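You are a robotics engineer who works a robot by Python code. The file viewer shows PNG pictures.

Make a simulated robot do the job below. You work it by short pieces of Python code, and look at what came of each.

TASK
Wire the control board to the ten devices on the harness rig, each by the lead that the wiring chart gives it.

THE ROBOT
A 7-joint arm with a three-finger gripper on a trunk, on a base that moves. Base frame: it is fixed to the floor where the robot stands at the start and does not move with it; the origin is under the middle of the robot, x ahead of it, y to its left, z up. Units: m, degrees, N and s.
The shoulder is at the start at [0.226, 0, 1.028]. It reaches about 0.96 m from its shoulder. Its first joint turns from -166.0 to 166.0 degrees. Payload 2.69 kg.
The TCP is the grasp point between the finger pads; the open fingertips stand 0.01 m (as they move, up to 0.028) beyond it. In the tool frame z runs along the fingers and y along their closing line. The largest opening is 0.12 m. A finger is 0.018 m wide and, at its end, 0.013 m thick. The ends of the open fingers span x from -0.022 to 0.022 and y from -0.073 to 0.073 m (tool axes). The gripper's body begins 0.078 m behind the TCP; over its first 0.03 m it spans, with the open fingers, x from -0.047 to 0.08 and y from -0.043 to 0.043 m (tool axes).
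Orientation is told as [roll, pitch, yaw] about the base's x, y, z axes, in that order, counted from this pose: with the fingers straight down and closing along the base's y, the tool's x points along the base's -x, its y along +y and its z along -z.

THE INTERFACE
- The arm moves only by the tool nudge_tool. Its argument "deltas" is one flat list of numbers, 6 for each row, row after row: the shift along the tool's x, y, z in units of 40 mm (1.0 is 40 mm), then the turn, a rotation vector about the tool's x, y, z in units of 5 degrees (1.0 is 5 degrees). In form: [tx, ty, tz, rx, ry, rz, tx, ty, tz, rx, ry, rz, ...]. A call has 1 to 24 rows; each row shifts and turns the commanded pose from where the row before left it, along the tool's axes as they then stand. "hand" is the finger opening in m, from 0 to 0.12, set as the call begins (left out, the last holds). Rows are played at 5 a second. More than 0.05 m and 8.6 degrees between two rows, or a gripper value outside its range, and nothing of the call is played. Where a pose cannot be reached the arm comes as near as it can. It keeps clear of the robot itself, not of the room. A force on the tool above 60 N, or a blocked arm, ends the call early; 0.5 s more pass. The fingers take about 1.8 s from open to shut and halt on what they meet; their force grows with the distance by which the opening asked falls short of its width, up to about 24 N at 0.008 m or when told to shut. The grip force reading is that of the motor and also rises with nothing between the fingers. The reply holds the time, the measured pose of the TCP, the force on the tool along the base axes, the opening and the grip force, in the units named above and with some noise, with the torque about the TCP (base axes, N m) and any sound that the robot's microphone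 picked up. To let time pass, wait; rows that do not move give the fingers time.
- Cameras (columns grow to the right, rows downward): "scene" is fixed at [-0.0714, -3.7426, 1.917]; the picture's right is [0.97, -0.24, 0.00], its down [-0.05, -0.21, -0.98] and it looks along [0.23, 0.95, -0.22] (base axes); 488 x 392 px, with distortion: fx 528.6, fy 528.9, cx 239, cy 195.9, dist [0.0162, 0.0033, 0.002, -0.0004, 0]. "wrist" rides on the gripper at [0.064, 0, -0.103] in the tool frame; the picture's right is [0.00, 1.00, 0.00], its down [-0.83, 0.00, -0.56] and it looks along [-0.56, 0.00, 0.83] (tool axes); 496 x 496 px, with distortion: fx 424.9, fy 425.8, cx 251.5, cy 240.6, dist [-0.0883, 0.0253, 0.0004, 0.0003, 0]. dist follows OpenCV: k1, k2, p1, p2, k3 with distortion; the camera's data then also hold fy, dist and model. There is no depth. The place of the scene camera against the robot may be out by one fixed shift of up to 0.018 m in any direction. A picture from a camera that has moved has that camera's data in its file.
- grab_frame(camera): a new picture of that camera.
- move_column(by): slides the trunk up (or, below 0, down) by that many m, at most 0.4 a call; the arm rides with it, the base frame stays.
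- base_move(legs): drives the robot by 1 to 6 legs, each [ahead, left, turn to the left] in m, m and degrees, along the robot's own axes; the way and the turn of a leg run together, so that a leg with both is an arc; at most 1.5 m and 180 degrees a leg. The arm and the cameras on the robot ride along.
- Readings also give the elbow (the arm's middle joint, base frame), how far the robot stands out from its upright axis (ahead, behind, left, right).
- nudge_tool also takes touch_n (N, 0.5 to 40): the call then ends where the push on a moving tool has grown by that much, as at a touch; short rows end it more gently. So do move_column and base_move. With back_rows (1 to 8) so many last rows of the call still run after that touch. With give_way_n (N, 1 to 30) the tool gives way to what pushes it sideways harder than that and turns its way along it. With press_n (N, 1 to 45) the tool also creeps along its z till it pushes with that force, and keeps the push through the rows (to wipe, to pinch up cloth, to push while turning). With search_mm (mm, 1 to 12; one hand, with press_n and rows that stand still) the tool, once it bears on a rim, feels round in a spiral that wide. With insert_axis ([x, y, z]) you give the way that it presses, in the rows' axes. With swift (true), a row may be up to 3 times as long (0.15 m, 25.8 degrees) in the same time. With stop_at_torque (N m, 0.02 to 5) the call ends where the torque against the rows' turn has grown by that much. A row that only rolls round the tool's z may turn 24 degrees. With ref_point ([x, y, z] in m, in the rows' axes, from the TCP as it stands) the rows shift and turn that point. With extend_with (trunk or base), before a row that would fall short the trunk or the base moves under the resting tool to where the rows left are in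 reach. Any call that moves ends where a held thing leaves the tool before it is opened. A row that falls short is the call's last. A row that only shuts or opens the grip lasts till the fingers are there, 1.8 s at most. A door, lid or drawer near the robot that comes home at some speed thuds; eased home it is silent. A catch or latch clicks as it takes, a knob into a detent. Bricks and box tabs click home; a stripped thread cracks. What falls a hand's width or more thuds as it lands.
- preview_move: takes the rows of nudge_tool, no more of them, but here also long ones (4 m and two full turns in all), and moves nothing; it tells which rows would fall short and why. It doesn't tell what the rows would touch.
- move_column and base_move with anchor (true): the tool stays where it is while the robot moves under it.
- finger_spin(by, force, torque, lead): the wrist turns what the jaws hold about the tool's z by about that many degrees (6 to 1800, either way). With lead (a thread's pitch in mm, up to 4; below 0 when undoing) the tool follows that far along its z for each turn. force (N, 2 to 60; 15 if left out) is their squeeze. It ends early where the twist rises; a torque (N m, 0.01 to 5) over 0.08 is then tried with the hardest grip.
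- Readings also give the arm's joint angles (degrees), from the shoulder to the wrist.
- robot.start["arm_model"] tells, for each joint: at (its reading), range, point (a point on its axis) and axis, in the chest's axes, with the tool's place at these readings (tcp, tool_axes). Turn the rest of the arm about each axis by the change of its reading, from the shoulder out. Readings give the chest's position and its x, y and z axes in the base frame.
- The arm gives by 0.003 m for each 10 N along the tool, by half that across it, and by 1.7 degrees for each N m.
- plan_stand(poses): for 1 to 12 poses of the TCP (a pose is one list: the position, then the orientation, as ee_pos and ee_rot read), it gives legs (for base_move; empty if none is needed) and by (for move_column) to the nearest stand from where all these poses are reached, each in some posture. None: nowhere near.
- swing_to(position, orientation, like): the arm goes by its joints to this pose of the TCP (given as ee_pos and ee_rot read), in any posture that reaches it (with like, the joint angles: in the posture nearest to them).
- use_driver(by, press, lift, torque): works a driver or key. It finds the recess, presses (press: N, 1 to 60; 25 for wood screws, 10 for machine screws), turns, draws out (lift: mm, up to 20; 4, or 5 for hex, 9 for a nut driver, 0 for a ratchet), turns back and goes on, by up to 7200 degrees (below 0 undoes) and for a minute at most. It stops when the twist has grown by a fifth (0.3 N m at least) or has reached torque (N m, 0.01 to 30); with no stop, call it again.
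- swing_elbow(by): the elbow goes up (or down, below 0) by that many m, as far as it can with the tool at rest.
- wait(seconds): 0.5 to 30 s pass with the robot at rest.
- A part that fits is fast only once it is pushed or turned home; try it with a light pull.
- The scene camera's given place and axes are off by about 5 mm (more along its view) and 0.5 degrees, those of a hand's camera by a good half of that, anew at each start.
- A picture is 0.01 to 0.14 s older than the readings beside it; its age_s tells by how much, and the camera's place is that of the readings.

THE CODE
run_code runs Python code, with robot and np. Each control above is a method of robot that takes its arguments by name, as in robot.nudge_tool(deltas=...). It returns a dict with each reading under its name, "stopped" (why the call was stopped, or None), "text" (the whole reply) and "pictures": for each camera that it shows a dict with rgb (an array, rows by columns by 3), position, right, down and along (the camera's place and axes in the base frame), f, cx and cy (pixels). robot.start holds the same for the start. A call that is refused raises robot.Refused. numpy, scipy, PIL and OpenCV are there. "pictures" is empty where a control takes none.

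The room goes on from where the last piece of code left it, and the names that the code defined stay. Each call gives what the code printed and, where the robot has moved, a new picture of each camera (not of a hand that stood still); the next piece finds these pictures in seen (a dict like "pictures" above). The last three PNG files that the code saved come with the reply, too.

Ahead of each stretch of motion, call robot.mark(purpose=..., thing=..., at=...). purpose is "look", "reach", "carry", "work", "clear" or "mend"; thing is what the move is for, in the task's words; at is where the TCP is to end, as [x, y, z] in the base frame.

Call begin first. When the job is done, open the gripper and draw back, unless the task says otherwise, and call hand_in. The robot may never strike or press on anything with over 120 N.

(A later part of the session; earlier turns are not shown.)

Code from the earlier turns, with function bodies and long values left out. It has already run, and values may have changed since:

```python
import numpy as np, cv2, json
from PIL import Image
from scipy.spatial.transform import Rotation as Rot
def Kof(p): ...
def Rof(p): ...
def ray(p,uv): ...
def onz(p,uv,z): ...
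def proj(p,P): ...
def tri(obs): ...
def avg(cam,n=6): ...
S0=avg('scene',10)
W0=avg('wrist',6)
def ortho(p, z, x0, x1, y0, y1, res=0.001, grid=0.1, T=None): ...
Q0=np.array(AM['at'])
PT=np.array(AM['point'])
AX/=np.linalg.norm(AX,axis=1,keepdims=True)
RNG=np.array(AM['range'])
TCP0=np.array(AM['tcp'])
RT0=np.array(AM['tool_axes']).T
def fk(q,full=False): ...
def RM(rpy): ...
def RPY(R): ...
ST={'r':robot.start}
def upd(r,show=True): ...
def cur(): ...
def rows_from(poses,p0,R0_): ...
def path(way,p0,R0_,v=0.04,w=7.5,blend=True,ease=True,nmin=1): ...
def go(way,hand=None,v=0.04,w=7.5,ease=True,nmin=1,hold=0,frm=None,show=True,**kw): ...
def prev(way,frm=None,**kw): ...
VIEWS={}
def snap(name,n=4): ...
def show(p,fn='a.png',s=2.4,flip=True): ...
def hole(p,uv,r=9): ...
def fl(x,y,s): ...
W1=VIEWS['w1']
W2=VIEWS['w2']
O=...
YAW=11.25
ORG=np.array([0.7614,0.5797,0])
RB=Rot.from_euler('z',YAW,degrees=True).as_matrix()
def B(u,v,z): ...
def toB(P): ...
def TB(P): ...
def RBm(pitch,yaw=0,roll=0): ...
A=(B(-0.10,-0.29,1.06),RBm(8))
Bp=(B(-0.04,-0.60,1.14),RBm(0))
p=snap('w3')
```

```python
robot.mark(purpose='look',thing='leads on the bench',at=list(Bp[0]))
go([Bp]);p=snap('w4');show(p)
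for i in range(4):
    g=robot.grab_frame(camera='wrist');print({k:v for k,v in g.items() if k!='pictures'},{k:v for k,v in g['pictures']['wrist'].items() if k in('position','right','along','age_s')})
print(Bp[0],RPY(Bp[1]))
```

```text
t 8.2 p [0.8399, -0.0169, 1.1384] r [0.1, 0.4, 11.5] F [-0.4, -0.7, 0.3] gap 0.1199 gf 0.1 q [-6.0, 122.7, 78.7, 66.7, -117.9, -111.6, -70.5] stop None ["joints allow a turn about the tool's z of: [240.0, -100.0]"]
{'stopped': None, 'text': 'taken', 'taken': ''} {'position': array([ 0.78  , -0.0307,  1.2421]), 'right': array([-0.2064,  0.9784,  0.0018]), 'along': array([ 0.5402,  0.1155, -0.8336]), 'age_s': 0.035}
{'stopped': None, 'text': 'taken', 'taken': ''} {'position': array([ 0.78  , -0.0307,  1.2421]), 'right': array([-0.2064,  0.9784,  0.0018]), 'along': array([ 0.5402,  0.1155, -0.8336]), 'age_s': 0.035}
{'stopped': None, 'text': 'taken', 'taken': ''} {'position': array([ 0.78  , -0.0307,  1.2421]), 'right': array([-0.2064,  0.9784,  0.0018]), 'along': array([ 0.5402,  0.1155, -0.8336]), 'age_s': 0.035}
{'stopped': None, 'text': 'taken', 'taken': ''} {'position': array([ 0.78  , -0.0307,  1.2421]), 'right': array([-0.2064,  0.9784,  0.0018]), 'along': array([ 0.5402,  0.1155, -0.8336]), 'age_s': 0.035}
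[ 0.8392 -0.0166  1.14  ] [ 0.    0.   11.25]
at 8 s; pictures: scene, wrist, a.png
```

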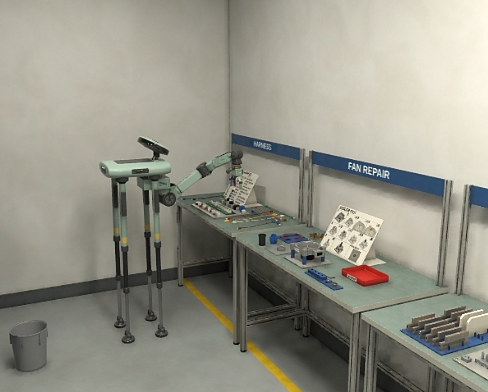

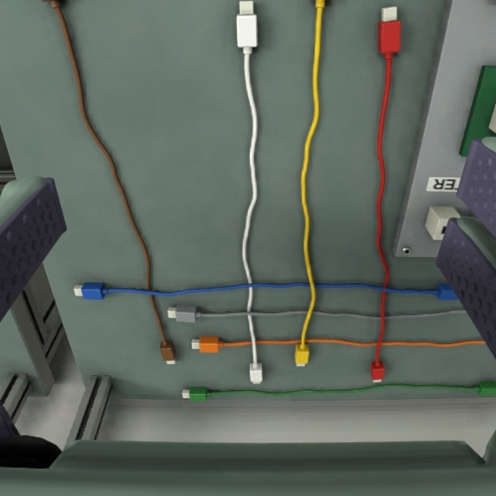

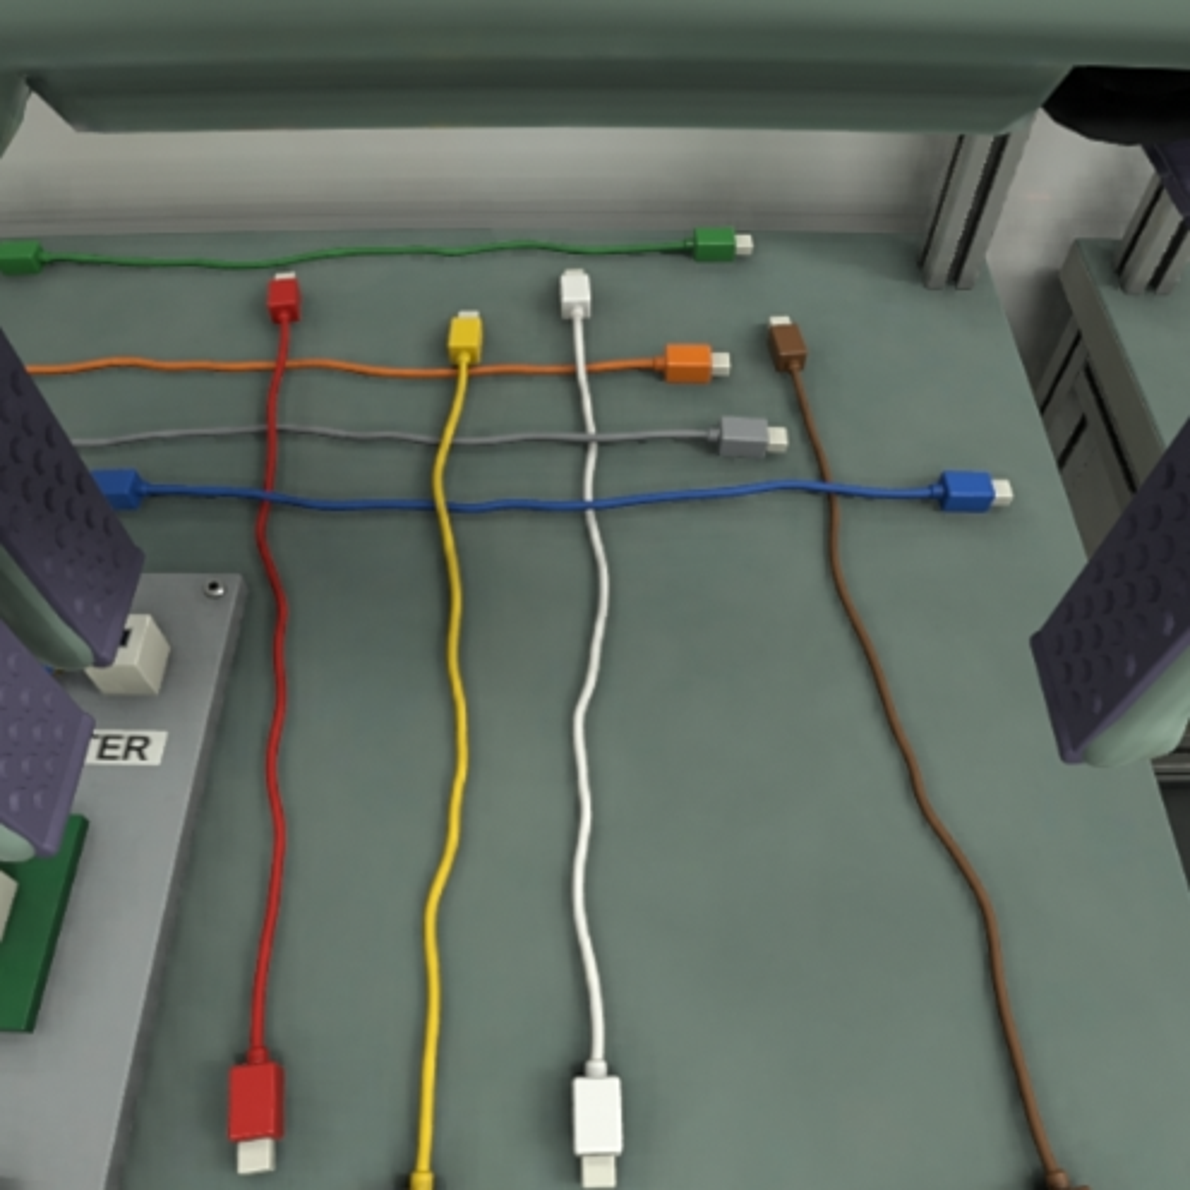

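```python
W3=VIEWS['w3'];W4=VIEWS['w4']
Image.fromarray(ortho(W4,0.865,-0.14,0.5,-0.95,-0.3,0.0005,0.05,TB)).save('a.png')
Image.fromarray(W4['rgb'][::-1,::-1][100:230,90:370]).resize((1400,650),Image.BICUBIC).save('b.png')
SOCK={}
for i in range(10): SOCK['X%d'%(i+1)]=B(0,-0.042*i,0.8997)
for i,k in enumerate(['PUMP','GAS','FAN','SPARK','DIV']): SOCK[k]=B(0.108,-0.017-0.098*i,0.8995)
for i,k in enumerate(['PRESS','FLOW','RET','OVER','WATER']): SOCK[k]=B(-0.106,-0.017-0.098*i,0.8995)
OBS=[]
ims=[]
for n in ['w0','w1','w2','w3']:
    p=VIEWS[n];im=p['rgb'].copy()
    for k,P in SOCK.items():
        uv=proj(p,P)[0]
        if not(16<uv[0]<478 and 16<uv[1]<435):continue
        h=hole(p,uv)
        if h is None or np.linalg.norm(h-uv)>4:continue
        g=p['rgb'].astype(float).mean(2);u,v=h.round().astype(int)
        if np.percentile(g[v-10:v+11,u-12:u+13],50)<130: continue
        OBS.append((n,k,h));cv2.circle(im,(u,v),2,(255,0,0),-1)
    ims.append(im)
Image.fromarray(np.vstack([np.hstack(ims[:2]),np.hstack(ims[2:])])).save('c.png')
from scipy.optimize import least_squares
def corr(p,x):
    q=dict(p);R=Rof(p);q['position']=p['position']+R@x[:3];R=R@Rot.from_rotvec(x[3:6]).as_matrix()
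    q['right'],q['down'],q['along']=R.T;return q
names=sorted(set(k for n,k,h in OBS))
def res(x):
    P={k:SOCK[k]+x[6+3*i:9+3*i] for i,k in enumerate(names)}
    C={n:corr(VIEWS[n],x[:6]) for n in set(o[0] for o in OBS)}
    r=[ (proj(C[n],P[k])[0]-h)/0.2 for n,k,h in OBS]
    return np.r_[np.ravel(r),x[:3]/0.003,x[3:6]/0.005,x[6:]/0.01]
so=least_squares(res,np.zeros(6+3*len(names)));print(so.x[:6],np.std(so.fun[:2*len(OBS)])*0.2)
print(np.sqrt(np.diag(np.linalg.inv(so.jac.T@so.jac)))[:6])
for i,k in enumerate(names):print(k,toB(SOCK[k]+so.x[6+3*i:9+3*i]),sum(o[1]==k for o in OBS))
for n,p in VIEWS.items():
    R=RM(p['ee_rot']);print(n,R.T@(p['position']-p['ee_pos']),R.T@p['right'],R.T@p['along'])
```

```text
[-0.0029  0.0003  0.0021  0.0023  0.0064 -0.0007] 0.05355714405786386
[0.0015 0.0005 0.0003 0.001  0.001  0.0003]
DIV [ 0.108  -0.4075  0.8989] 1
FAN [ 0.1102 -0.2125  0.8963] 4
FLOW [-0.107  -0.1157  0.8985] 1
GAS [ 0.1093 -0.1145  0.897 ] 4
OVER [-0.1056 -0.3118  0.8969] 2
PRESS [-0.1074 -0.0179  0.8989] 1
PUMP [ 0.1086 -0.0166  0.8974] 3
RET [-0.1071 -0.2135  0.8986] 1
SPARK [ 0.1077 -0.3105  0.8992] 1
WATER [-0.1067 -0.4082  0.8983] 1
X1 [ 0.0004 -0.0003  0.8982] 3
X10 [ 0.0031 -0.3785  0.8957] 2
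X2 [ 0.0007 -0.0422  0.8981] 3
X3 [ 0.0012 -0.0842  0.8977] 3
X4 [ 0.0015 -0.1262  0.8974] 3
X5 [ 0.0016 -0.1681  0.8974] 3
X6 [ 0.0019 -0.2101  0.897 ] 2
X7 [ 0.0023 -0.2522  0.8966] 2
X8 [ 0.0027 -0.2942  0.8961] 2
X9 [ 0.0029 -0.3363  0.8959] 2
w0 [ 0.064  -0.0004 -0.1028] [0.0035 1.     0.0004] [-0.5558  0.0016  0.8313]
w1 [ 0.0625 -0.0003 -0.1043] [0.0046 1.     0.0005] [-0.5574  0.0021  0.8302]
w2 [ 0.0642  0.0004 -0.1028] [0.0016 1.     0.0002] [-0.557   0.0008  0.8305]
w3 [ 0.0627 -0.0001 -0.1029] [ 0.0047  1.0001 -0.002 ] [-0.5564  0.0043  0.8309]
w4 [ 0.0622 -0.0014 -0.1033] [ 0.0072  0.9999 -0.    ] [-0.5582  0.004   0.8297]
at 8 s; pictures: a.png, b.png, c.png
```

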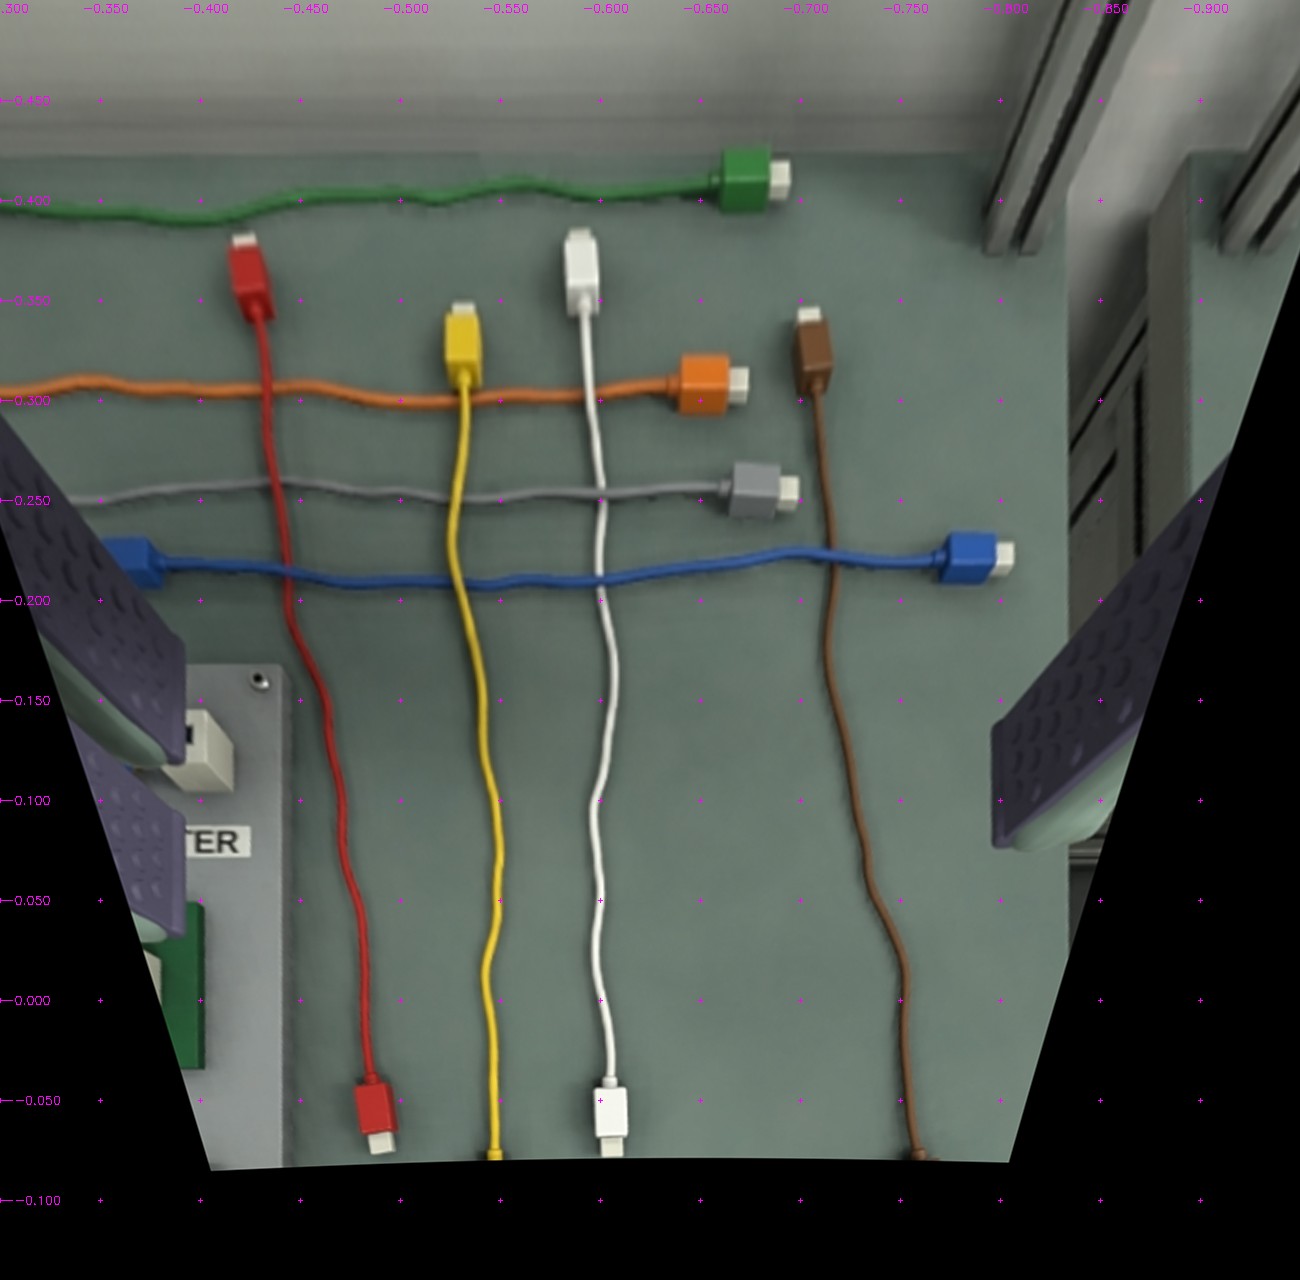

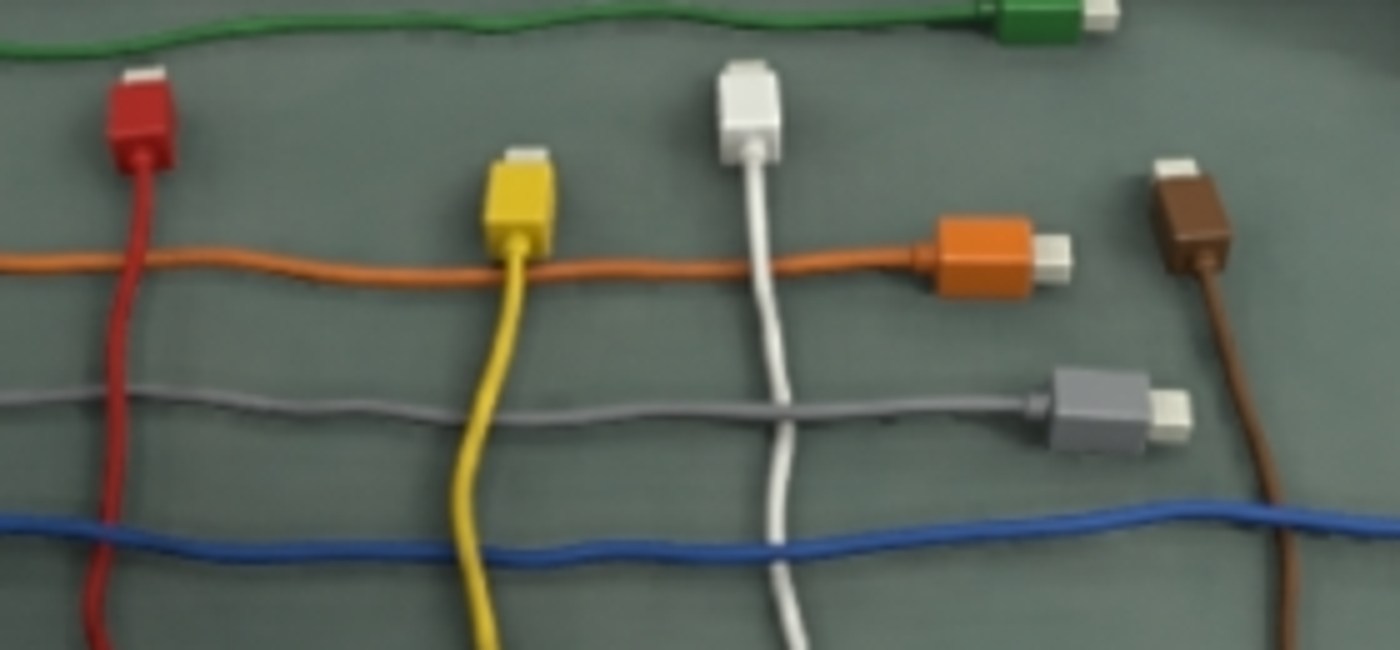

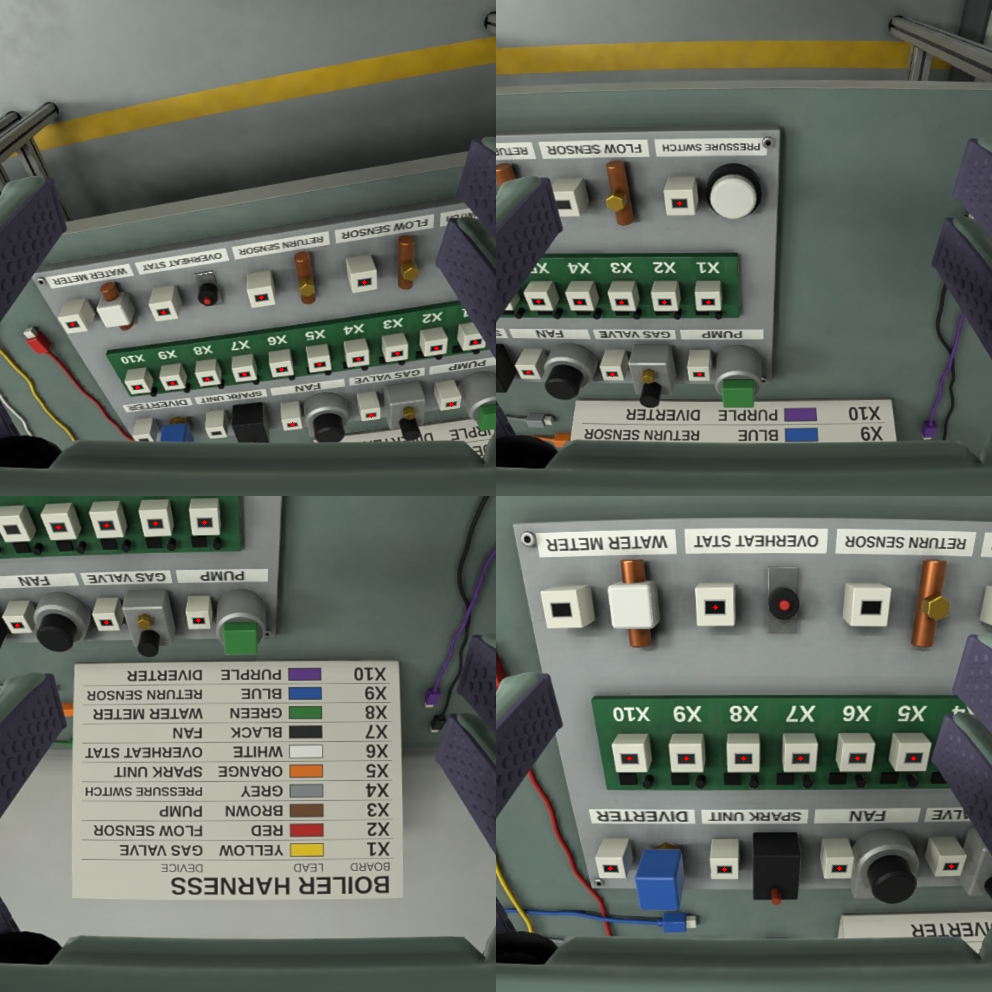

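```python
def crop(p,u0,v0,u1,v1,s=8,fn='a.png',pts=None,segs=None,gam=1.0,ret=False):
    u0,v0,u1,v1=[int(x) for x in (u0,v0,u1,v1)]
    M=np.array([[1/s,0,u0-.5+.5/s],[0,1/s,v0-.5+.5/s]])
    im=cv2.warpAffine(p['rgb'],M,((u1-u0)*s,(v1-v0)*s),flags=cv2.INTER_CUBIC|cv2.WARP_INVERSE_MAP)
    if gam!=1: im=(255*(im/255.)**gam).astype(np.uint8)
    f=lambda q:(int(round((q[0]-u0+.5)*s-.5)),int(round((q[1]-v0+.5)*s-.5)))
    st=10 if s>=5 else 20
    for u in range(-(-u0//st)*st,u1,st):
        x=f((u,0))[0];cv2.line(im,(x,0),(x,8),(255,0,255),1);cv2.putText(im,str(u),(x-12,20),0,0.38,(255,0,255),1)
    for v in range(-(-v0//st)*st,v1,st):
        y=f((0,v))[1];cv2.line(im,(0,y),(8,y),(255,0,255),1);cv2.putText(im,str(v),(10,y+4),0,0.38,(255,0,255),1)
    if pts is not None:
        for q in pts: cv2.drawMarker(im,f(q),(0,255,255),cv2.MARKER_CROSS,7,1)
    if segs is not None:
        for a,b in segs: cv2.line(im,f(a),f(b),(0,255,255),1,cv2.LINE_AA)
    if fn: Image.fromarray(im).save(fn)
    if ret: return im
a=crop(W4,0,160,80,330,6,None,ret=True,gam=.7);b=crop(W4,416,125,496,295,6,None,ret=True,gam=.7)
Image.fromarray(np.hstack([a,b])).save('a.png')
a=crop(W4,225,0,270,70,12,None,ret=True);b=crop(W4,368,0,413,70,12,None,ret=True)
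Image.fromarray(np.hstack([a,b])).save('b.png')
a=crop(W3,190,80,250,140,10,None,ret=True);b=crop(W3,215,230,275,290,10,None,ret=True)
Image.fromarray(np.hstack([a,b])).save('c.png')
```

```text
at 8 s; pictures: a.png, b.png, c.png
```

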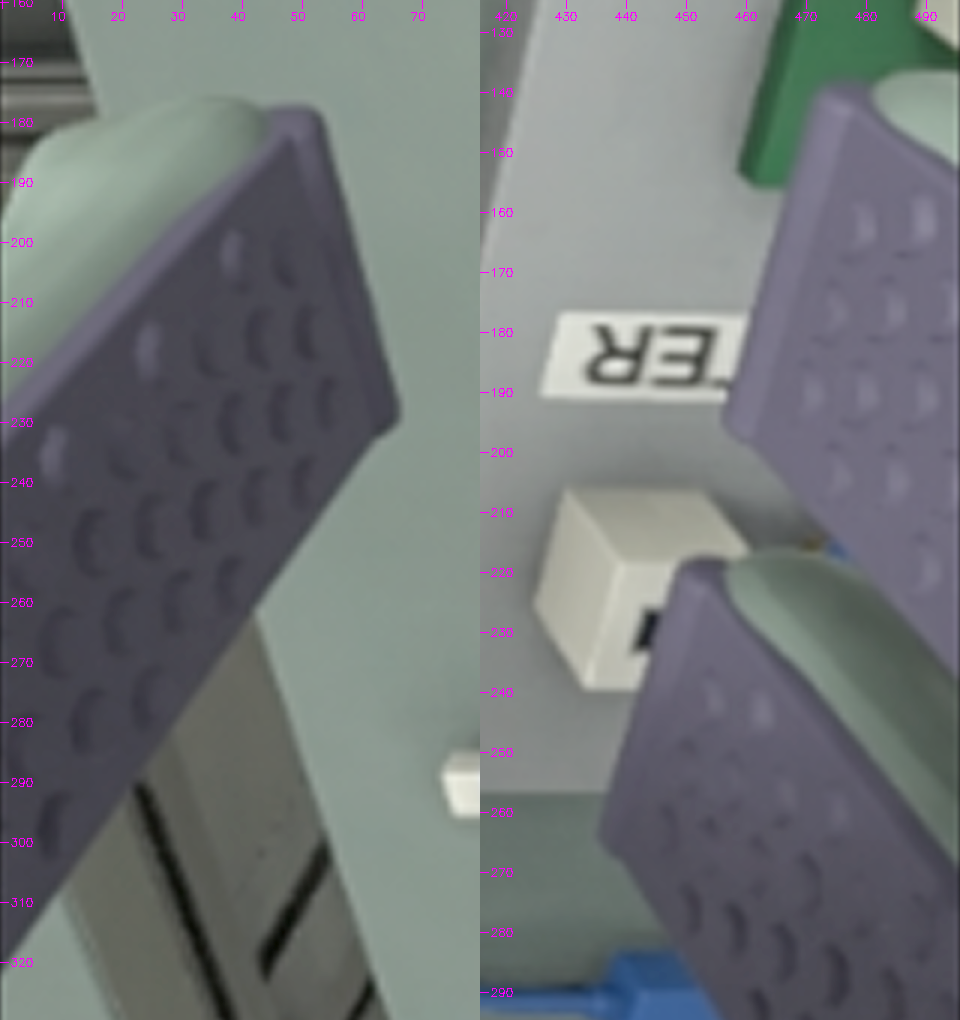

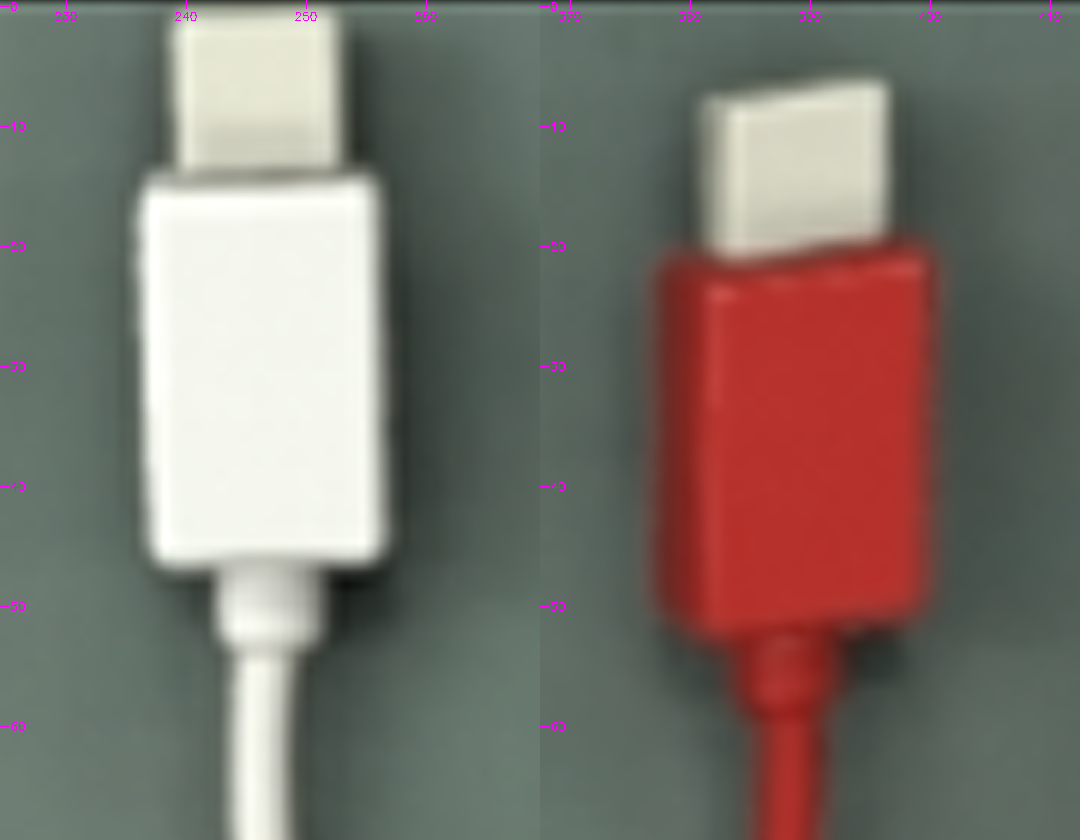

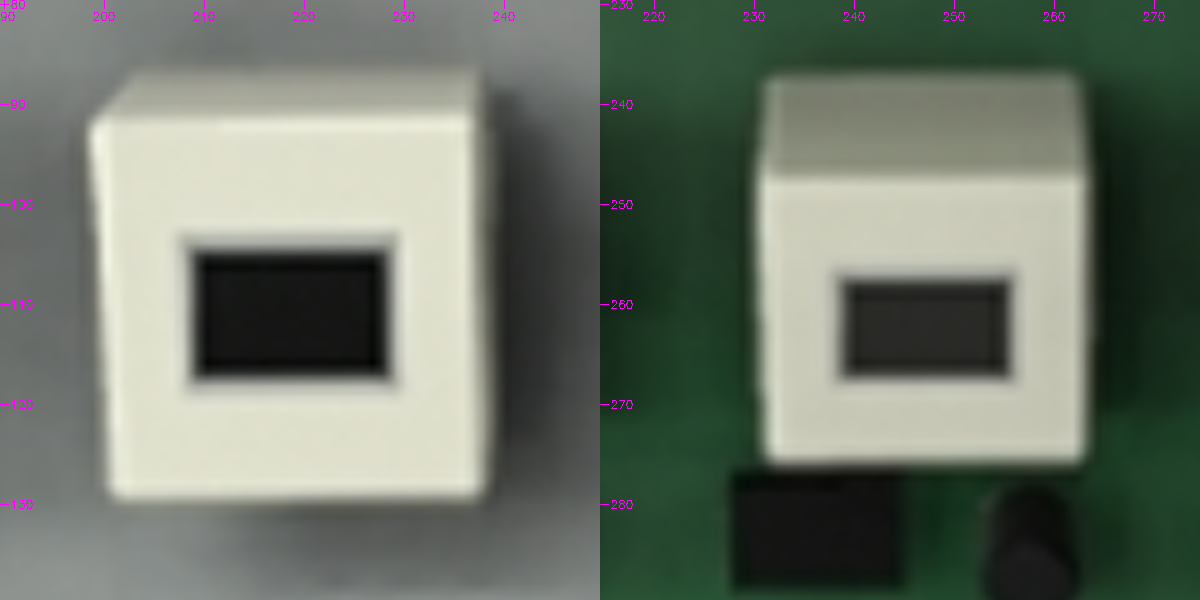

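```python
KEYS=['X%d'%i for i in range(1,11)]+['PUMP','GAS','FAN','SPARK','DIV','PRESS','FLOW','RET','OVER','WATER']
def rig(x):
    ox,oy,yw,z,ub,uf,v0,zd=x;R=Rot.from_euler('z',yw,degrees=True).as_matrix();S={}
    for i,k in enumerate(KEYS):
        l=(0,-0.042*i,z) if i<10 else (ub,v0-0.098*(i-10),z+zd) if i<15 else (uf,v0-0.098*(i-15),z+zd)
        S[k]=np.array([ox,oy,0])+R@np.array(l)
    return S
def findholes(n,S,cx=None,tol=5):
    p=VIEWS[n];q=corr(p,cx) if cx is not None else p;out=[]
    for k,P in S.items():
        if (P-q['position'])@q['along']<0.05: continue
        uv=proj(q,P)[0];d=np.linalg.norm(P-q['position']);r=int(max(9,0.0085*425/d))
        if not(r+7<uv[0]<488-r and r+7<uv[1]<440-r*.5):continue
        h=hole(p,uv,r)
        if h is None or np.linalg.norm(h-uv)>tol:continue
        ring=proj(q,[P+RB@np.array([a,b,0]) for a,b in [(.008,0),(-.008,0),(0,.0095),(0,-.0095),(.008,.009),(-.008,.009),(.008,-.009),(-.008,-.009)]])+h-uv
        ring=ring.round().astype(int)
        if p['rgb'][ring[:,1],ring[:,0]].min(1).min()<110: continue
        out.append((n,k,h))
    return out
def ba(OBS,x0=None,sp=0.0004,sr=0.0015):
    vs=sorted(set(o[0] for o in OBS))
    def res(x):
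        S=rig(x[6:14]);C={n:corr(corr(VIEWS[n],x[:6]),x[14+6*i:20+6*i]) for i,n in enumerate(vs)}
        r=[(proj(C[n],S[k])[0]-h)/0.15 for n,k,h in OBS]
        e=x[14:].reshape(-1,6)
        return np.r_[np.ravel(r),x[:3]/0.003,x[3:6]/0.005,(e[:,:3]/sp).ravel(),(e[:,3:]/sr).ravel()]
    x=np.r_[np.zeros(6),[.7614,.5797,11.5,.898,.108,-.108,-.017,0] if x0 is None else x0,np.zeros(6*len(vs))]
    so=least_squares(res,x,x_scale='jac')
    print('cam',so.x[:6],'sd',np.sqrt(np.diag(np.linalg.inv(so.jac.T@so.jac)))[:14]);print('rig',so.x[6:14],'rms px',np.std(so.fun[:2*len(OBS)])*.15,len(OBS))
    for i,n in enumerate(vs):print(n,so.x[14+6*i:17+6*i]*1000,np.degrees(so.x[17+6*i:20+6*i]))
    return so.x[:6],so.x[6:14],{n:so.x[14+6*i:20+6*i] for i,n in enumerate(vs)}
CX,RX,VE=ba(OBS);SOCK=rig(RX)
OBS=sum([findholes(n,SOCK,CX) for n in ['w0','w1','w2','w3']],[])
CX,RX,VE=ba(OBS);SOCK=rig(RX)
C3=corr(corr(W3,CX),VE['w3'])
print('socket top',toB(onz(C3,[(198.7,91.2),(237.2,91),(238,129.3),(200.5,129.3)],RX[3]))-toB(SOCK['OVER']))
print('hole',toB(onz(C3,[(208.7,104.6),(228.5,104.6),(228.5,117.5),(208.7,117.5),(207.3,102.8),(229.7,119)],RX[3]))-toB(SOCK['OVER']))
# fingers in tool frame
camT=dict(W4);camT['position']=np.array([0.064,0,-0.103]);a=np.array([-0.5567,0,0.8307]);camT['along']=a;camT['right']=np.array([0,1.,0]);camT['down']=np.cross(a,[0,1,0])
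for cam in (camT,corr(camT,CX)):
  for uv,y in [((52.5,177.5),-.06),((66.5,229),-.06),((472,139),.06),((456,196),.06),((449,217.5),.06),((435,264),.06)]:
    d=ray(cam,uv)[0];print(uv,cam['position']+d*(y-cam['position'][1])/d[1])
```

```text
cam [-0.0014 -0.0001  0.0013 -0.0027  0.0027 -0.0018] sd [0.0021 0.0013 0.0014 0.0013 0.0012 0.0015 0.0013 0.0022 0.0933 0.0015 0.0001 0.0001 0.     0.0001]
rig [ 0.763   0.5798 11.5158  0.899   0.108  -0.1079 -0.017  -0.    ] rms px 0.042146818213988774 44
w0 [-0.0449 -0.2021  0.0635] [-0.0039  0.0104 -0.0531]
w1 [ 0.1607 -0.1324  0.2267] [0.0399 0.0063 0.0445]
w2 [ 0.0926  0.1321 -0.0326] [-0.0108  0.0067  0.0021]
w3 [-0.2338  0.2004 -0.2342] [-0.0391 -0.0094 -0.0029]
cam [-0.0018 -0.0003  0.0013 -0.0023  0.0025 -0.0017] sd [0.0021 0.0013 0.0014 0.0011 0.0012 0.0015 0.0012 0.0022 0.0919 0.0015 0.0001 0.0001 0.     0.0001]
rig [ 0.7629  0.5794 11.5029  0.8988  0.1079 -0.1079 -0.017  -0.    ] rms px 0.043306931528900125 46
w0 [-0.0527 -0.2576  0.0914] [-0.0165  0.0109 -0.0539]
w1 [ 0.1698 -0.1415  0.22  ] [0.0362 0.0092 0.045 ]
w2 [ 0.0865  0.1453 -0.0284] [-0.0132  0.0034  0.0001]
w3 [-0.235   0.249  -0.2603] [-0.0186 -0.0104  0.0002]
socket top [[-0.012  -0.0119  0.    ]
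 [-0.012   0.0118  0.    ]
 [ 0.0115  0.012   0.    ]
 [ 0.0114 -0.0119  0.    ]]
hole [[-0.0039 -0.006   0.    ]
 [-0.0038  0.0063  0.    ]
 [ 0.0041  0.0061  0.    ]
 [ 0.004  -0.0063  0.    ]
 [-0.005  -0.0069  0.    ]
 [ 0.005   0.0068  0.    ]]
(52.5, 177.5) [ 0.01   -0.06    0.0117]
(66.5, 229) [-0.0083 -0.06    0.0116]
(472, 139) [0.0243 0.06   0.0058]
(456, 196) [0.0069 0.06   0.0057]
(449, 217.5) [-0.0007  0.06    0.0062]
(435, 264) [-0.0185  0.06    0.0063]
(52.5, 177.5) [ 0.0104 -0.06    0.0101]
(66.5, 229) [-0.0075 -0.06    0.01  ]
(472, 139) [0.0227 0.06   0.0096]
(456, 196) [0.0049 0.06   0.0094]
(449, 217.5) [-0.0029  0.06    0.0098]
(435, 264) [-0.0209  0.06    0.0098]
at 8 s; pictures: none, as the robot has not moved
```

```python
FING=[((52.5,177.5),(.009,-.06)),((66.5,229),(-.009,-.06)),((472,139),(.022,.06)),((456,196),(.004,.06)),((449,217.5),(-.004,.06)),((435,264),(-.022,.06))]
def ba(OBS,x0=None,sp=0.0003,sr=0.001,verbose=True):
    vs=sorted(set(o[0] for o in OBS))
    def res(x):
        S=rig(x[6:14]);C={n:corr(corr(VIEWS[n],x[:6]),x[15+6*i:21+6*i]) for i,n in enumerate(vs)}
        r=[]
        for n in vs:
            o=[(k,h) for m,k,h in OBS if m==n]
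            r.append(((proj(C[n],[S[k] for k,h in o])-np.array([h for k,h in o]))/0.15).ravel())
        e=x[15:].reshape(-1,6)
        f=(proj(corr(camT,x[:6]),[(a,b,x[14]) for uv,(a,b) in FING])-np.array([uv for uv,_ in FING]))/1.0
        return np.r_[np.concatenate(r),x[:3]/0.003,x[3:6]/0.005,(e[:,:3]/sp).ravel(),(e[:,3:]/sr).ravel(),f.ravel(),(x[14]-0.01)/0.0005]
    x=np.r_[np.zeros(6),[.7614,.5797,11.5,.898,.108,-.108,-.017,0] if x0 is None else x0,0.01,np.zeros(6*len(vs))]
    so=least_squares(res,x,x_scale='jac')
    print('cam',so.x[:6],'sd',np.sqrt(np.diag(np.linalg.inv(so.jac.T@so.jac)))[:14]);print('rig',so.x[6:15],'rms px',np.std(so.fun[:2*len(OBS)])*.15,len(OBS),'fing',so.fun[-13:-1].round(1))
    if verbose:
        for i,n in enumerate(vs):print(n,so.x[15+6*i:18+6*i]*1000,np.degrees(so.x[18+6*i:21+6*i]))
    return so.x[:6],so.x[6:14],{n:so.x[15+6*i:21+6*i] for i,n in enumerate(vs)}
CX,RX,VE=ba(OBS);SOCK=rig(RX)
YAW=RX[2];ORG=np.array([RX[0],RX[1],0]);RB=Rot.from_euler('z',YAW,degrees=True).as_matrix()
C={n:corr(corr(VIEWS[n],CX),VE.get(n,np.zeros(6))) for n in VIEWS}
ZT=RX[3]-0.04
print('white',toB(onz(C['w4'],[(236,14.3),(256.3,13.9),(257,46.5),(236.8,47)],ZT+.012)),toB(onz(C['w4'],[(239,0),(253,0),(239.3,14),(253,14),(242.3,50),(251.6,50),(243.6,62),(249,62),(247,54)],ZT+.008)))
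print('red nose',toB(onz(C['w4'],[(383,7.5),(396.5,6),(396.5,20)],ZT+.0095)))
Image.fromarray(ortho(C['w3'],ZT+.01,-0.17,0.25,-0.48,-0.05,0.0004,0.05,TB)).save('a.png')
Image.fromarray(ortho(C['w1'],ZT+.01,-0.22,0.25,-0.25,0.35,0.0005,0.05,TB)).save('b.png')
# device tops
def T(*o): 
    X,e=tri([(C[n],uv) for n,uv in o]);return toB(X).round(4),np.abs(e).max()
print('pump top',T(('w1',(228,379)),('w2',fl(655,872,2.4))))
print('gas sol',T(('w1',(154,396)),('w2',fl(835,820,2.4))))
print('fan top',T(('w1',(68,385)),('w2',fl(1058,848,2.4)),('w3',fl(235,252,2.4))))
print('red btn',T(('w0',fl(722,485,2.5)),('w3',fl(497,927,2.4))))
print('ret nut',T(('w0',fl(473,513,2.5)),('w3',fl(127,922,2.4))))
print('water top',T(('w0',fl(955,443,2.5)),('w3',fl(865,925,2.4))))
print('screw',T(('w0',fl(1137,536,2.5)),('w3',fl(1114,1086,2.4))))
print('screw far',T(('w4',fl(214,587,2.4)),('w3',fl(942,261,2.4))))
print('chart bl',T(('w2',fl(234,793,2.4)),('w1',(396,400))), 'br',T(('w2',fl(1012,786,2.4)),('w1',(79,401)),('w3',fl(361,184,2.4))))
print('chart tr',tri([(C['w2'],fl(1017,226,2.4)),(S0,(165+93.8,160+15))]),toB(tri([(C['w2'],fl(1017,226,2.4)),(S0,(165+93.8,160+15))])[0]))
```

```text
cam [-0.0019  0.0006  0.0019 -0.0022  0.0032 -0.0028] sd [0.0002 0.0003 0.0005 0.0009 0.0008 0.0009 0.0003 0.0003 0.0592 0.0006 0.0001 0.0001 0.     0.0001]
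rig [ 0.7637  0.5796 11.5633  0.8988  0.108  -0.1079 -0.017  -0.0001  0.0099] rms px 0.045332789912645124 46 fing [ 0.2  1.   0.3  1.2  0.1 -1.2 -0.4 -1.  -0.1  0.3 -0.1  0. ]
w0 [-0.0294 -0.1569  0.0866] [-0.0151  0.0045 -0.0398]
w1 [ 0.1044 -0.2263  0.1006] [ 0.0443 -0.001   0.0494]
w2 [ 0.1091 -0.0191  0.0385] [0.0119 0.0192 0.0248]
w3 [-0.2006  0.3546 -0.2776] [-0.0388 -0.0217  0.0076]
white [[-0.0719 -0.6139  0.8708]
 [-0.0723 -0.5979  0.8708]
 [-0.0479 -0.597   0.8708]
 [-0.0474 -0.6134  0.8708]] [[-0.0819 -0.6116  0.8668]
 [-0.082  -0.6006  0.8668]
 [-0.0718 -0.6114  0.8668]
 [-0.0719 -0.6005  0.8668]
 [-0.0445 -0.609   0.8668]
 [-0.0445 -0.6013  0.8668]
 [-0.0349 -0.6079  0.8668]
 [-0.035  -0.6034  0.8668]
 [-0.0413 -0.6051  0.8668]]
red nose [[-0.079  -0.4976  0.8683]
 [-0.0804 -0.487   0.8683]
 [-0.0702 -0.4852  0.8683]]
pump top (array([0.125 , 0.0088, 0.8922]), np.float64(1.6))
gas sol (array([ 0.1531, -0.0795,  0.8953]), np.float64(0.8))
fan top (array([ 0.1152, -0.1687,  0.9121]), np.float64(1.7))
red btn (array([-0.108 , -0.2671,  0.8934]), np.float64(0.1))
ret nut (array([-0.1086, -0.1695,  0.8992]), np.float64(0.1))
water top (array([-0.1092, -0.3631,  0.8997]), np.float64(0.3))
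screw (array([-0.1499, -0.4346,  0.8739]), np.float64(0.4))
screw far (array([ 0.1511, -0.4341,  0.8738]), np.float64(0.2))
chart bl (array([0.2062, 0.227 , 0.8659]), np.float64(0.8)) br (array([ 0.2075, -0.1938,  0.8642]), np.float64(0.9))
chart tr (array([1.1435, 0.4633, 1.1246]), [array([ 0.1, -0.5]), array([-0. , -0.1])]) [ 0.3487 -0.1901  1.1246]
at 8 s; pictures: a.png, b.png
```

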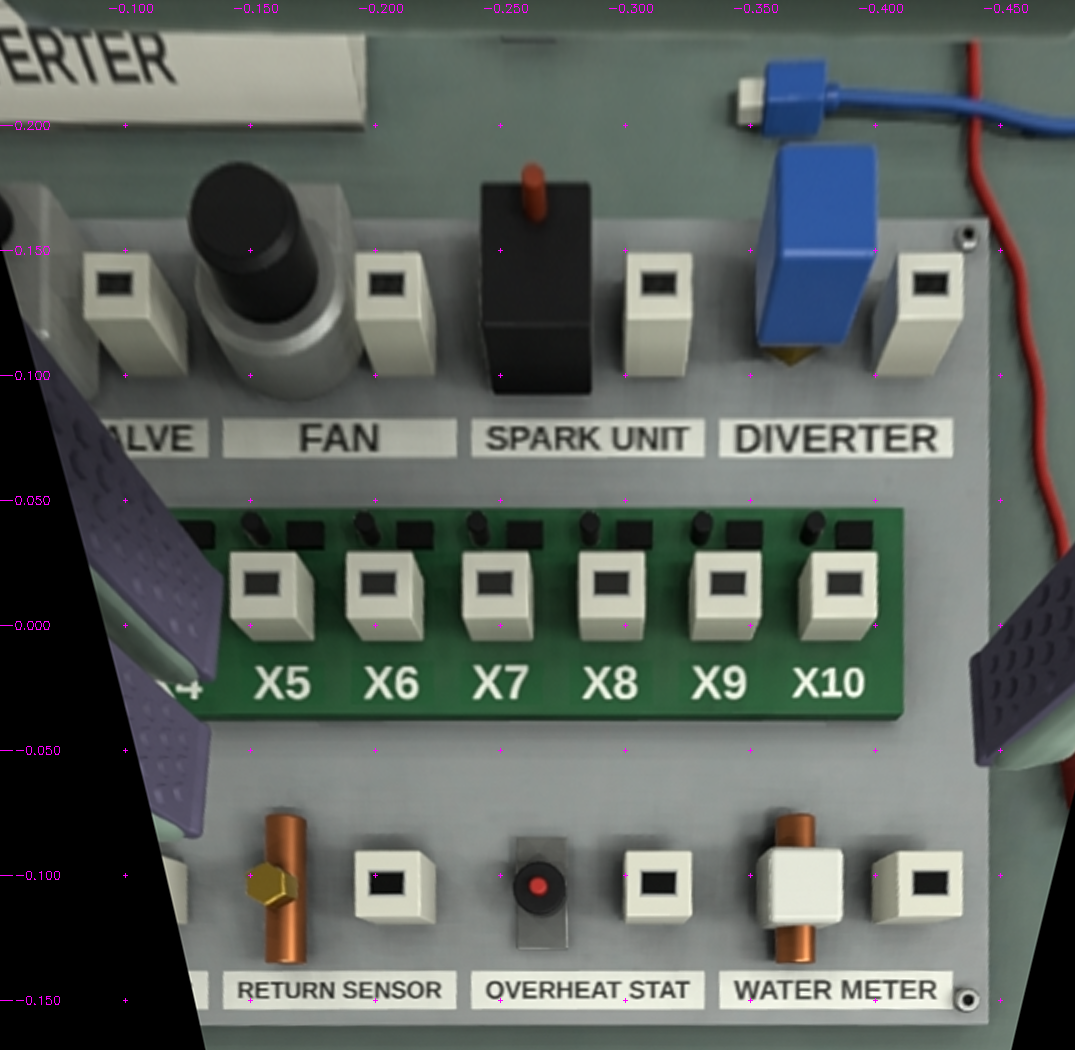

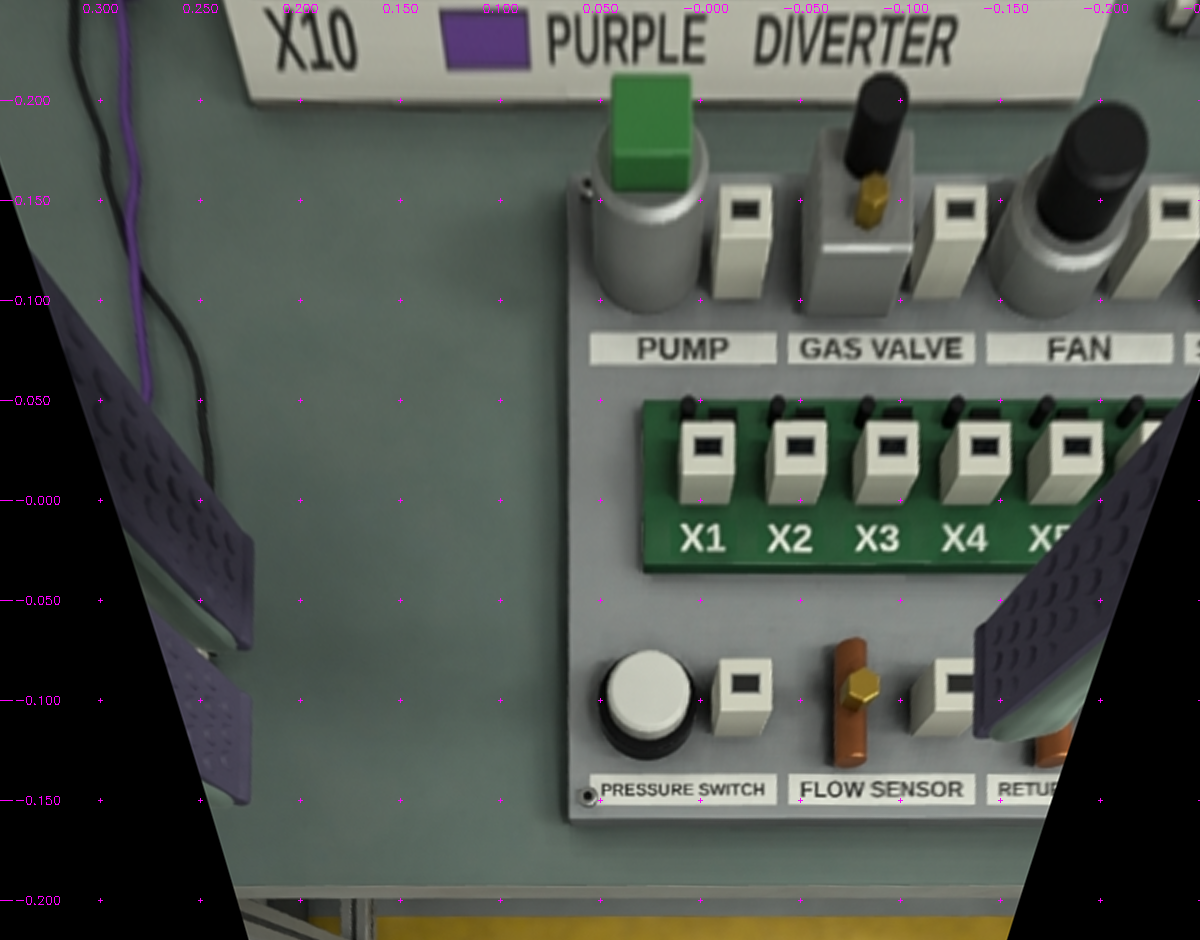

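```python
def rotm(a,t):
    K=np.array([[0,-a[2],a[1]],[a[2],0,-a[0]],[-a[1],a[0],0]]);return np.eye(3)+np.sin(t)*K+(1-np.cos(t))*K@K
def fk(q,full=False):
    R=np.eye(3);t=np.zeros(3);pts=[];axs=[]
    for i in range(7):
        p=R@PT[i]+t;a=R@AX[i];pts.append(p);axs.append(a)
        Ri=rotm(a,np.radians(q[i]-Q0[i]));R=Ri@R;t=Ri@(t-p)+p
    if full: return R@TCP0+t,R@RT0,np.array(pts),np.array(axs)
    return R@TCP0+t,R@RT0
def chest_of(base):
    x,y,h=base;Rc=Rot.from_euler('z',h,degrees=True).as_matrix();return np.array([x,y,0])+Rc@np.array([0.1262,0,1.028]),Rc
def base_for(u,v,h=0):
    s=B(u,v,0);a=np.radians(YAW+h);return [s[0]-0.2262*np.cos(a),s[1]-0.2262*np.sin(a),YAW+h]
def shoulderB(base=None):
    c,Rc=chest_of(base or ST['r']['robot x, y, heading']);return toB(c+Rc@[.1,0,0])
MID=RNG.mean(1);HALF=(RNG[:,1]-RNG[:,0])/2
def ik(p,R,q,base,it=60):
    c,Rc=chest_of(base);p=Rc.T@(p-c);R=Rc.T@R;q=np.array(q,float)
    for k in range(it):
        pp,RR,pts,axs=fk(q,True)
        e=np.r_[p-pp,Rot.from_matrix(R@RR.T).as_rotvec()*0.3]
        J=np.r_[np.cross(axs,pp-pts).T,axs.T*0.3]
        m=HALF-np.abs(q-MID)
        g=-np.sign(q-MID)*np.clip(25-m,0,40)/25*0.06;g[1]+=np.clip((108-q[1])/40,-1,1)*0.06
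        Wt=np.where((m<0.5),1e-3,1.0)
        Jp=J.T@np.linalg.inv(J@J.T+1e-5*np.eye(6))
        dq=Jp@e+((np.eye(7)-Jp@J)@g if k<it-6 else 0)
        bad=(m<0.5)&(np.sign(dq)==np.sign(q-MID))
        if bad.any():
            J2=J*~bad;dq=J2.T@np.linalg.solve(J2@J2.T+1e-5*np.eye(6),e)
        dq*=min(1,0.3/max(np.abs(dq).max(),1e-9))
        q=np.clip(q+np.degrees(dq),RNG[:,0],RNG[:,1])
    pp,RR,pts,axs=fk(q,True)
    err=np.linalg.norm(p-pp)+0.3*np.linalg.norm(Rot.from_matrix(R@RR.T).as_rotvec())
    return q,err,toB(c+Rc@pts[3]),(HALF-np.abs(q-MID)).min()
def Rg(head,th=36,opt=2):
    """tool orientation; head: bench heading the fingers point to (deg), th: lean from vertical; opt 2: camera below, opt 1: camera above"""
    return RBm(-th,head) if opt==2 else RBm(th,head+180)
def Rins(head=0,th=36,opt=2):
    return RBm(90-th,head+180) if opt==2 else RBm(-(90-th),head)
print(shoulderB())
qA=ST['r']['joint angles'];qB=[-60,110,70,90,60,100,0]
for su,sv in [(-0.48,-0.3),(-0.55,-0.3),(-0.4,-0.45)]:
  bs=base_for(su,sv);print('shoulder',su,sv)
  for nm,p,R in [('pick yellow',B(-0.08,-0.55,0.895),Rg(180)),('vert',B(0.1,-0.53,1.1),RBm(0,180)),('high',B(0.0,-0.3,1.3),Rins()),('left',B(0.05,0.2,1.25),Rins()),('GAS',B(0.08,-0.115,0.925),Rins()),('X1',B(-0.03,0,0.925),Rins()),('X9',B(-0.03,-0.336,0.925),Rins()),('RET',B(-0.137,-0.213,0.925),Rins()),('PRESS',B(-0.137,-0.017,0.925),Rins()),('pickL',B(0.05,0.2,0.895),Rg(90))]:
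    q,e,el,m=ik(p,R,qB,bs);print('  %-12s'%nm,q.round(0),'err %.3f'%e,el.round(2),'m %.0f'%m)
```

```text
[-0.4839 -0.2921  1.028 ]
shoulder -0.48 -0.3
  pick yellow  [-15. 106. 101.  80.  40.  99. -63.] err 0.000 [-0.13 -0.25  1.12] m 16
  vert         [ -3. 117.  87.  43.  73. 111. -45.] err 0.000 [-0.16 -0.32  1.19] m 4
  high         [-56. 114.  38. 103.  98. 101. -51.] err 0.000 [-0.29 -0.05  1.2 ] m 10
  left         [-71. 108.  45.  38.  88.  84.  26.] err 0.000 [-0.35  0.01  1.16] m 16
  GAS          [-88. 102.  91. 121. 122.  41. -54.] err 0.000 [-0.43  0.05  1.1 ] m 22
  X1           [-112.  102.   90.  124.  100.   31.  -24.] err 0.000 [-0.58  0.04  1.1 ] m 22
  X9           [ -67.  124.   92.  147.  132.   61. -106.] err 0.013 [-0.33 -0.04  1.23] m 0
  RET          [-118.  124.   87.  147.  126.    6.  -81.] err 0.175 [-0.59 -0.02  1.23] m 0
  PRESS        [-132.  102.   88.  138.   91.   29.  -13.] err 0.000 [-0.69 -0.01  1.1 ] m 9
  pickL        [-67. 102. 100.  65. 111.  85.  90.] err 0.000 [-0.31  0.01  1.1 ] m 22
shoulder -0.55 -0.3
  pick yellow  [ -5. 107. 111.  59.  37. 105. -51.] err 0.000 [-0.2  -0.3   1.12] m 10
  vert         [ 19. 115. 101.   2.  78. 115. -21.] err 0.039 [-0.25 -0.44  1.18] m 0
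  high         [-48. 111.  42.  93. 107.  99. -44.] err 0.000 [-0.31 -0.07  1.18] m 13
  left         [-52. 119.  61.   2.  79.  81.  42.] err 0.026 [-0.34 -0.08  1.22] m 0
  GAS          [-77. 102.  94. 108. 119.  40. -51.] err 0.000 [-0.44  0.04  1.1 ] m 22
  X1           [-100.  102.   92.  115.  102.   32.  -27.] err 0.000 [-0.58  0.05  1.1 ] m 22
  X9           [-63. 102.  88. 136. 135.  72. -87.] err 0.000 [-0.36 -0.    1.11] m 11
  RET          [-99. 124.  90. 147. 134.  33. -91.] err 0.047 [-0.56  0.    1.23] m 0
  PRESS        [-118.  102.   89.  131.  101.   31.  -25.] err 0.000 [-0.68  0.03  1.1 ] m 16
  pickL        [-50. 101. 106.  39. 106.  81.  99.] err 0.000 [-0.29 -0.05  1.08] m 23
shoulder -0.4 -0.45
  pick yellow  [-43. 106.  93. 110.  43.  98. -65.] err 0.000 [-0.12 -0.24  1.12] m 17
  vert         [-37. 115.  71.  81.  66. 111. -53.] err 0.000 [-0.12 -0.28  1.19] m 4
  high         [-85. 108.  30. 107.  82.  94. -35.] err 0.000 [-0.35 -0.12  1.17] m 16
  left         [-78. 112.  53.  19.  70.  88.  46.] err 0.090 [-0.31 -0.14  1.18] m 12
  GAS          [-107.  101.   92.  115.   93.   30.  -15.] err 0.000 [-0.47 -0.1   1.1 ] m 23
  X1           [-122.   96.   89.  107.   64.   38.   25.] err 0.000 [-0.56 -0.13  1.07] m 28
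  X9           [-113.  124.   89.  147.  122.   19.  -73.] err 0.080 [-0.48 -0.16  1.23] m 0
  RET          [-138.   59.   70.  147.   92.   73.   -1.] err 0.024 [-0.61 -0.22  0.86] m 0
  PRESS        [-139.   95.   88.  116.   57.   42.   35.] err 0.000 [-0.65 -0.19  1.06] m 25
  pickL        [-73. 101. 102.  49. 108.  74. 110.] err 0.000 [-0.26 -0.12  1.09] m 23
at 8 s; pictures: none, as the robot has not moved
```

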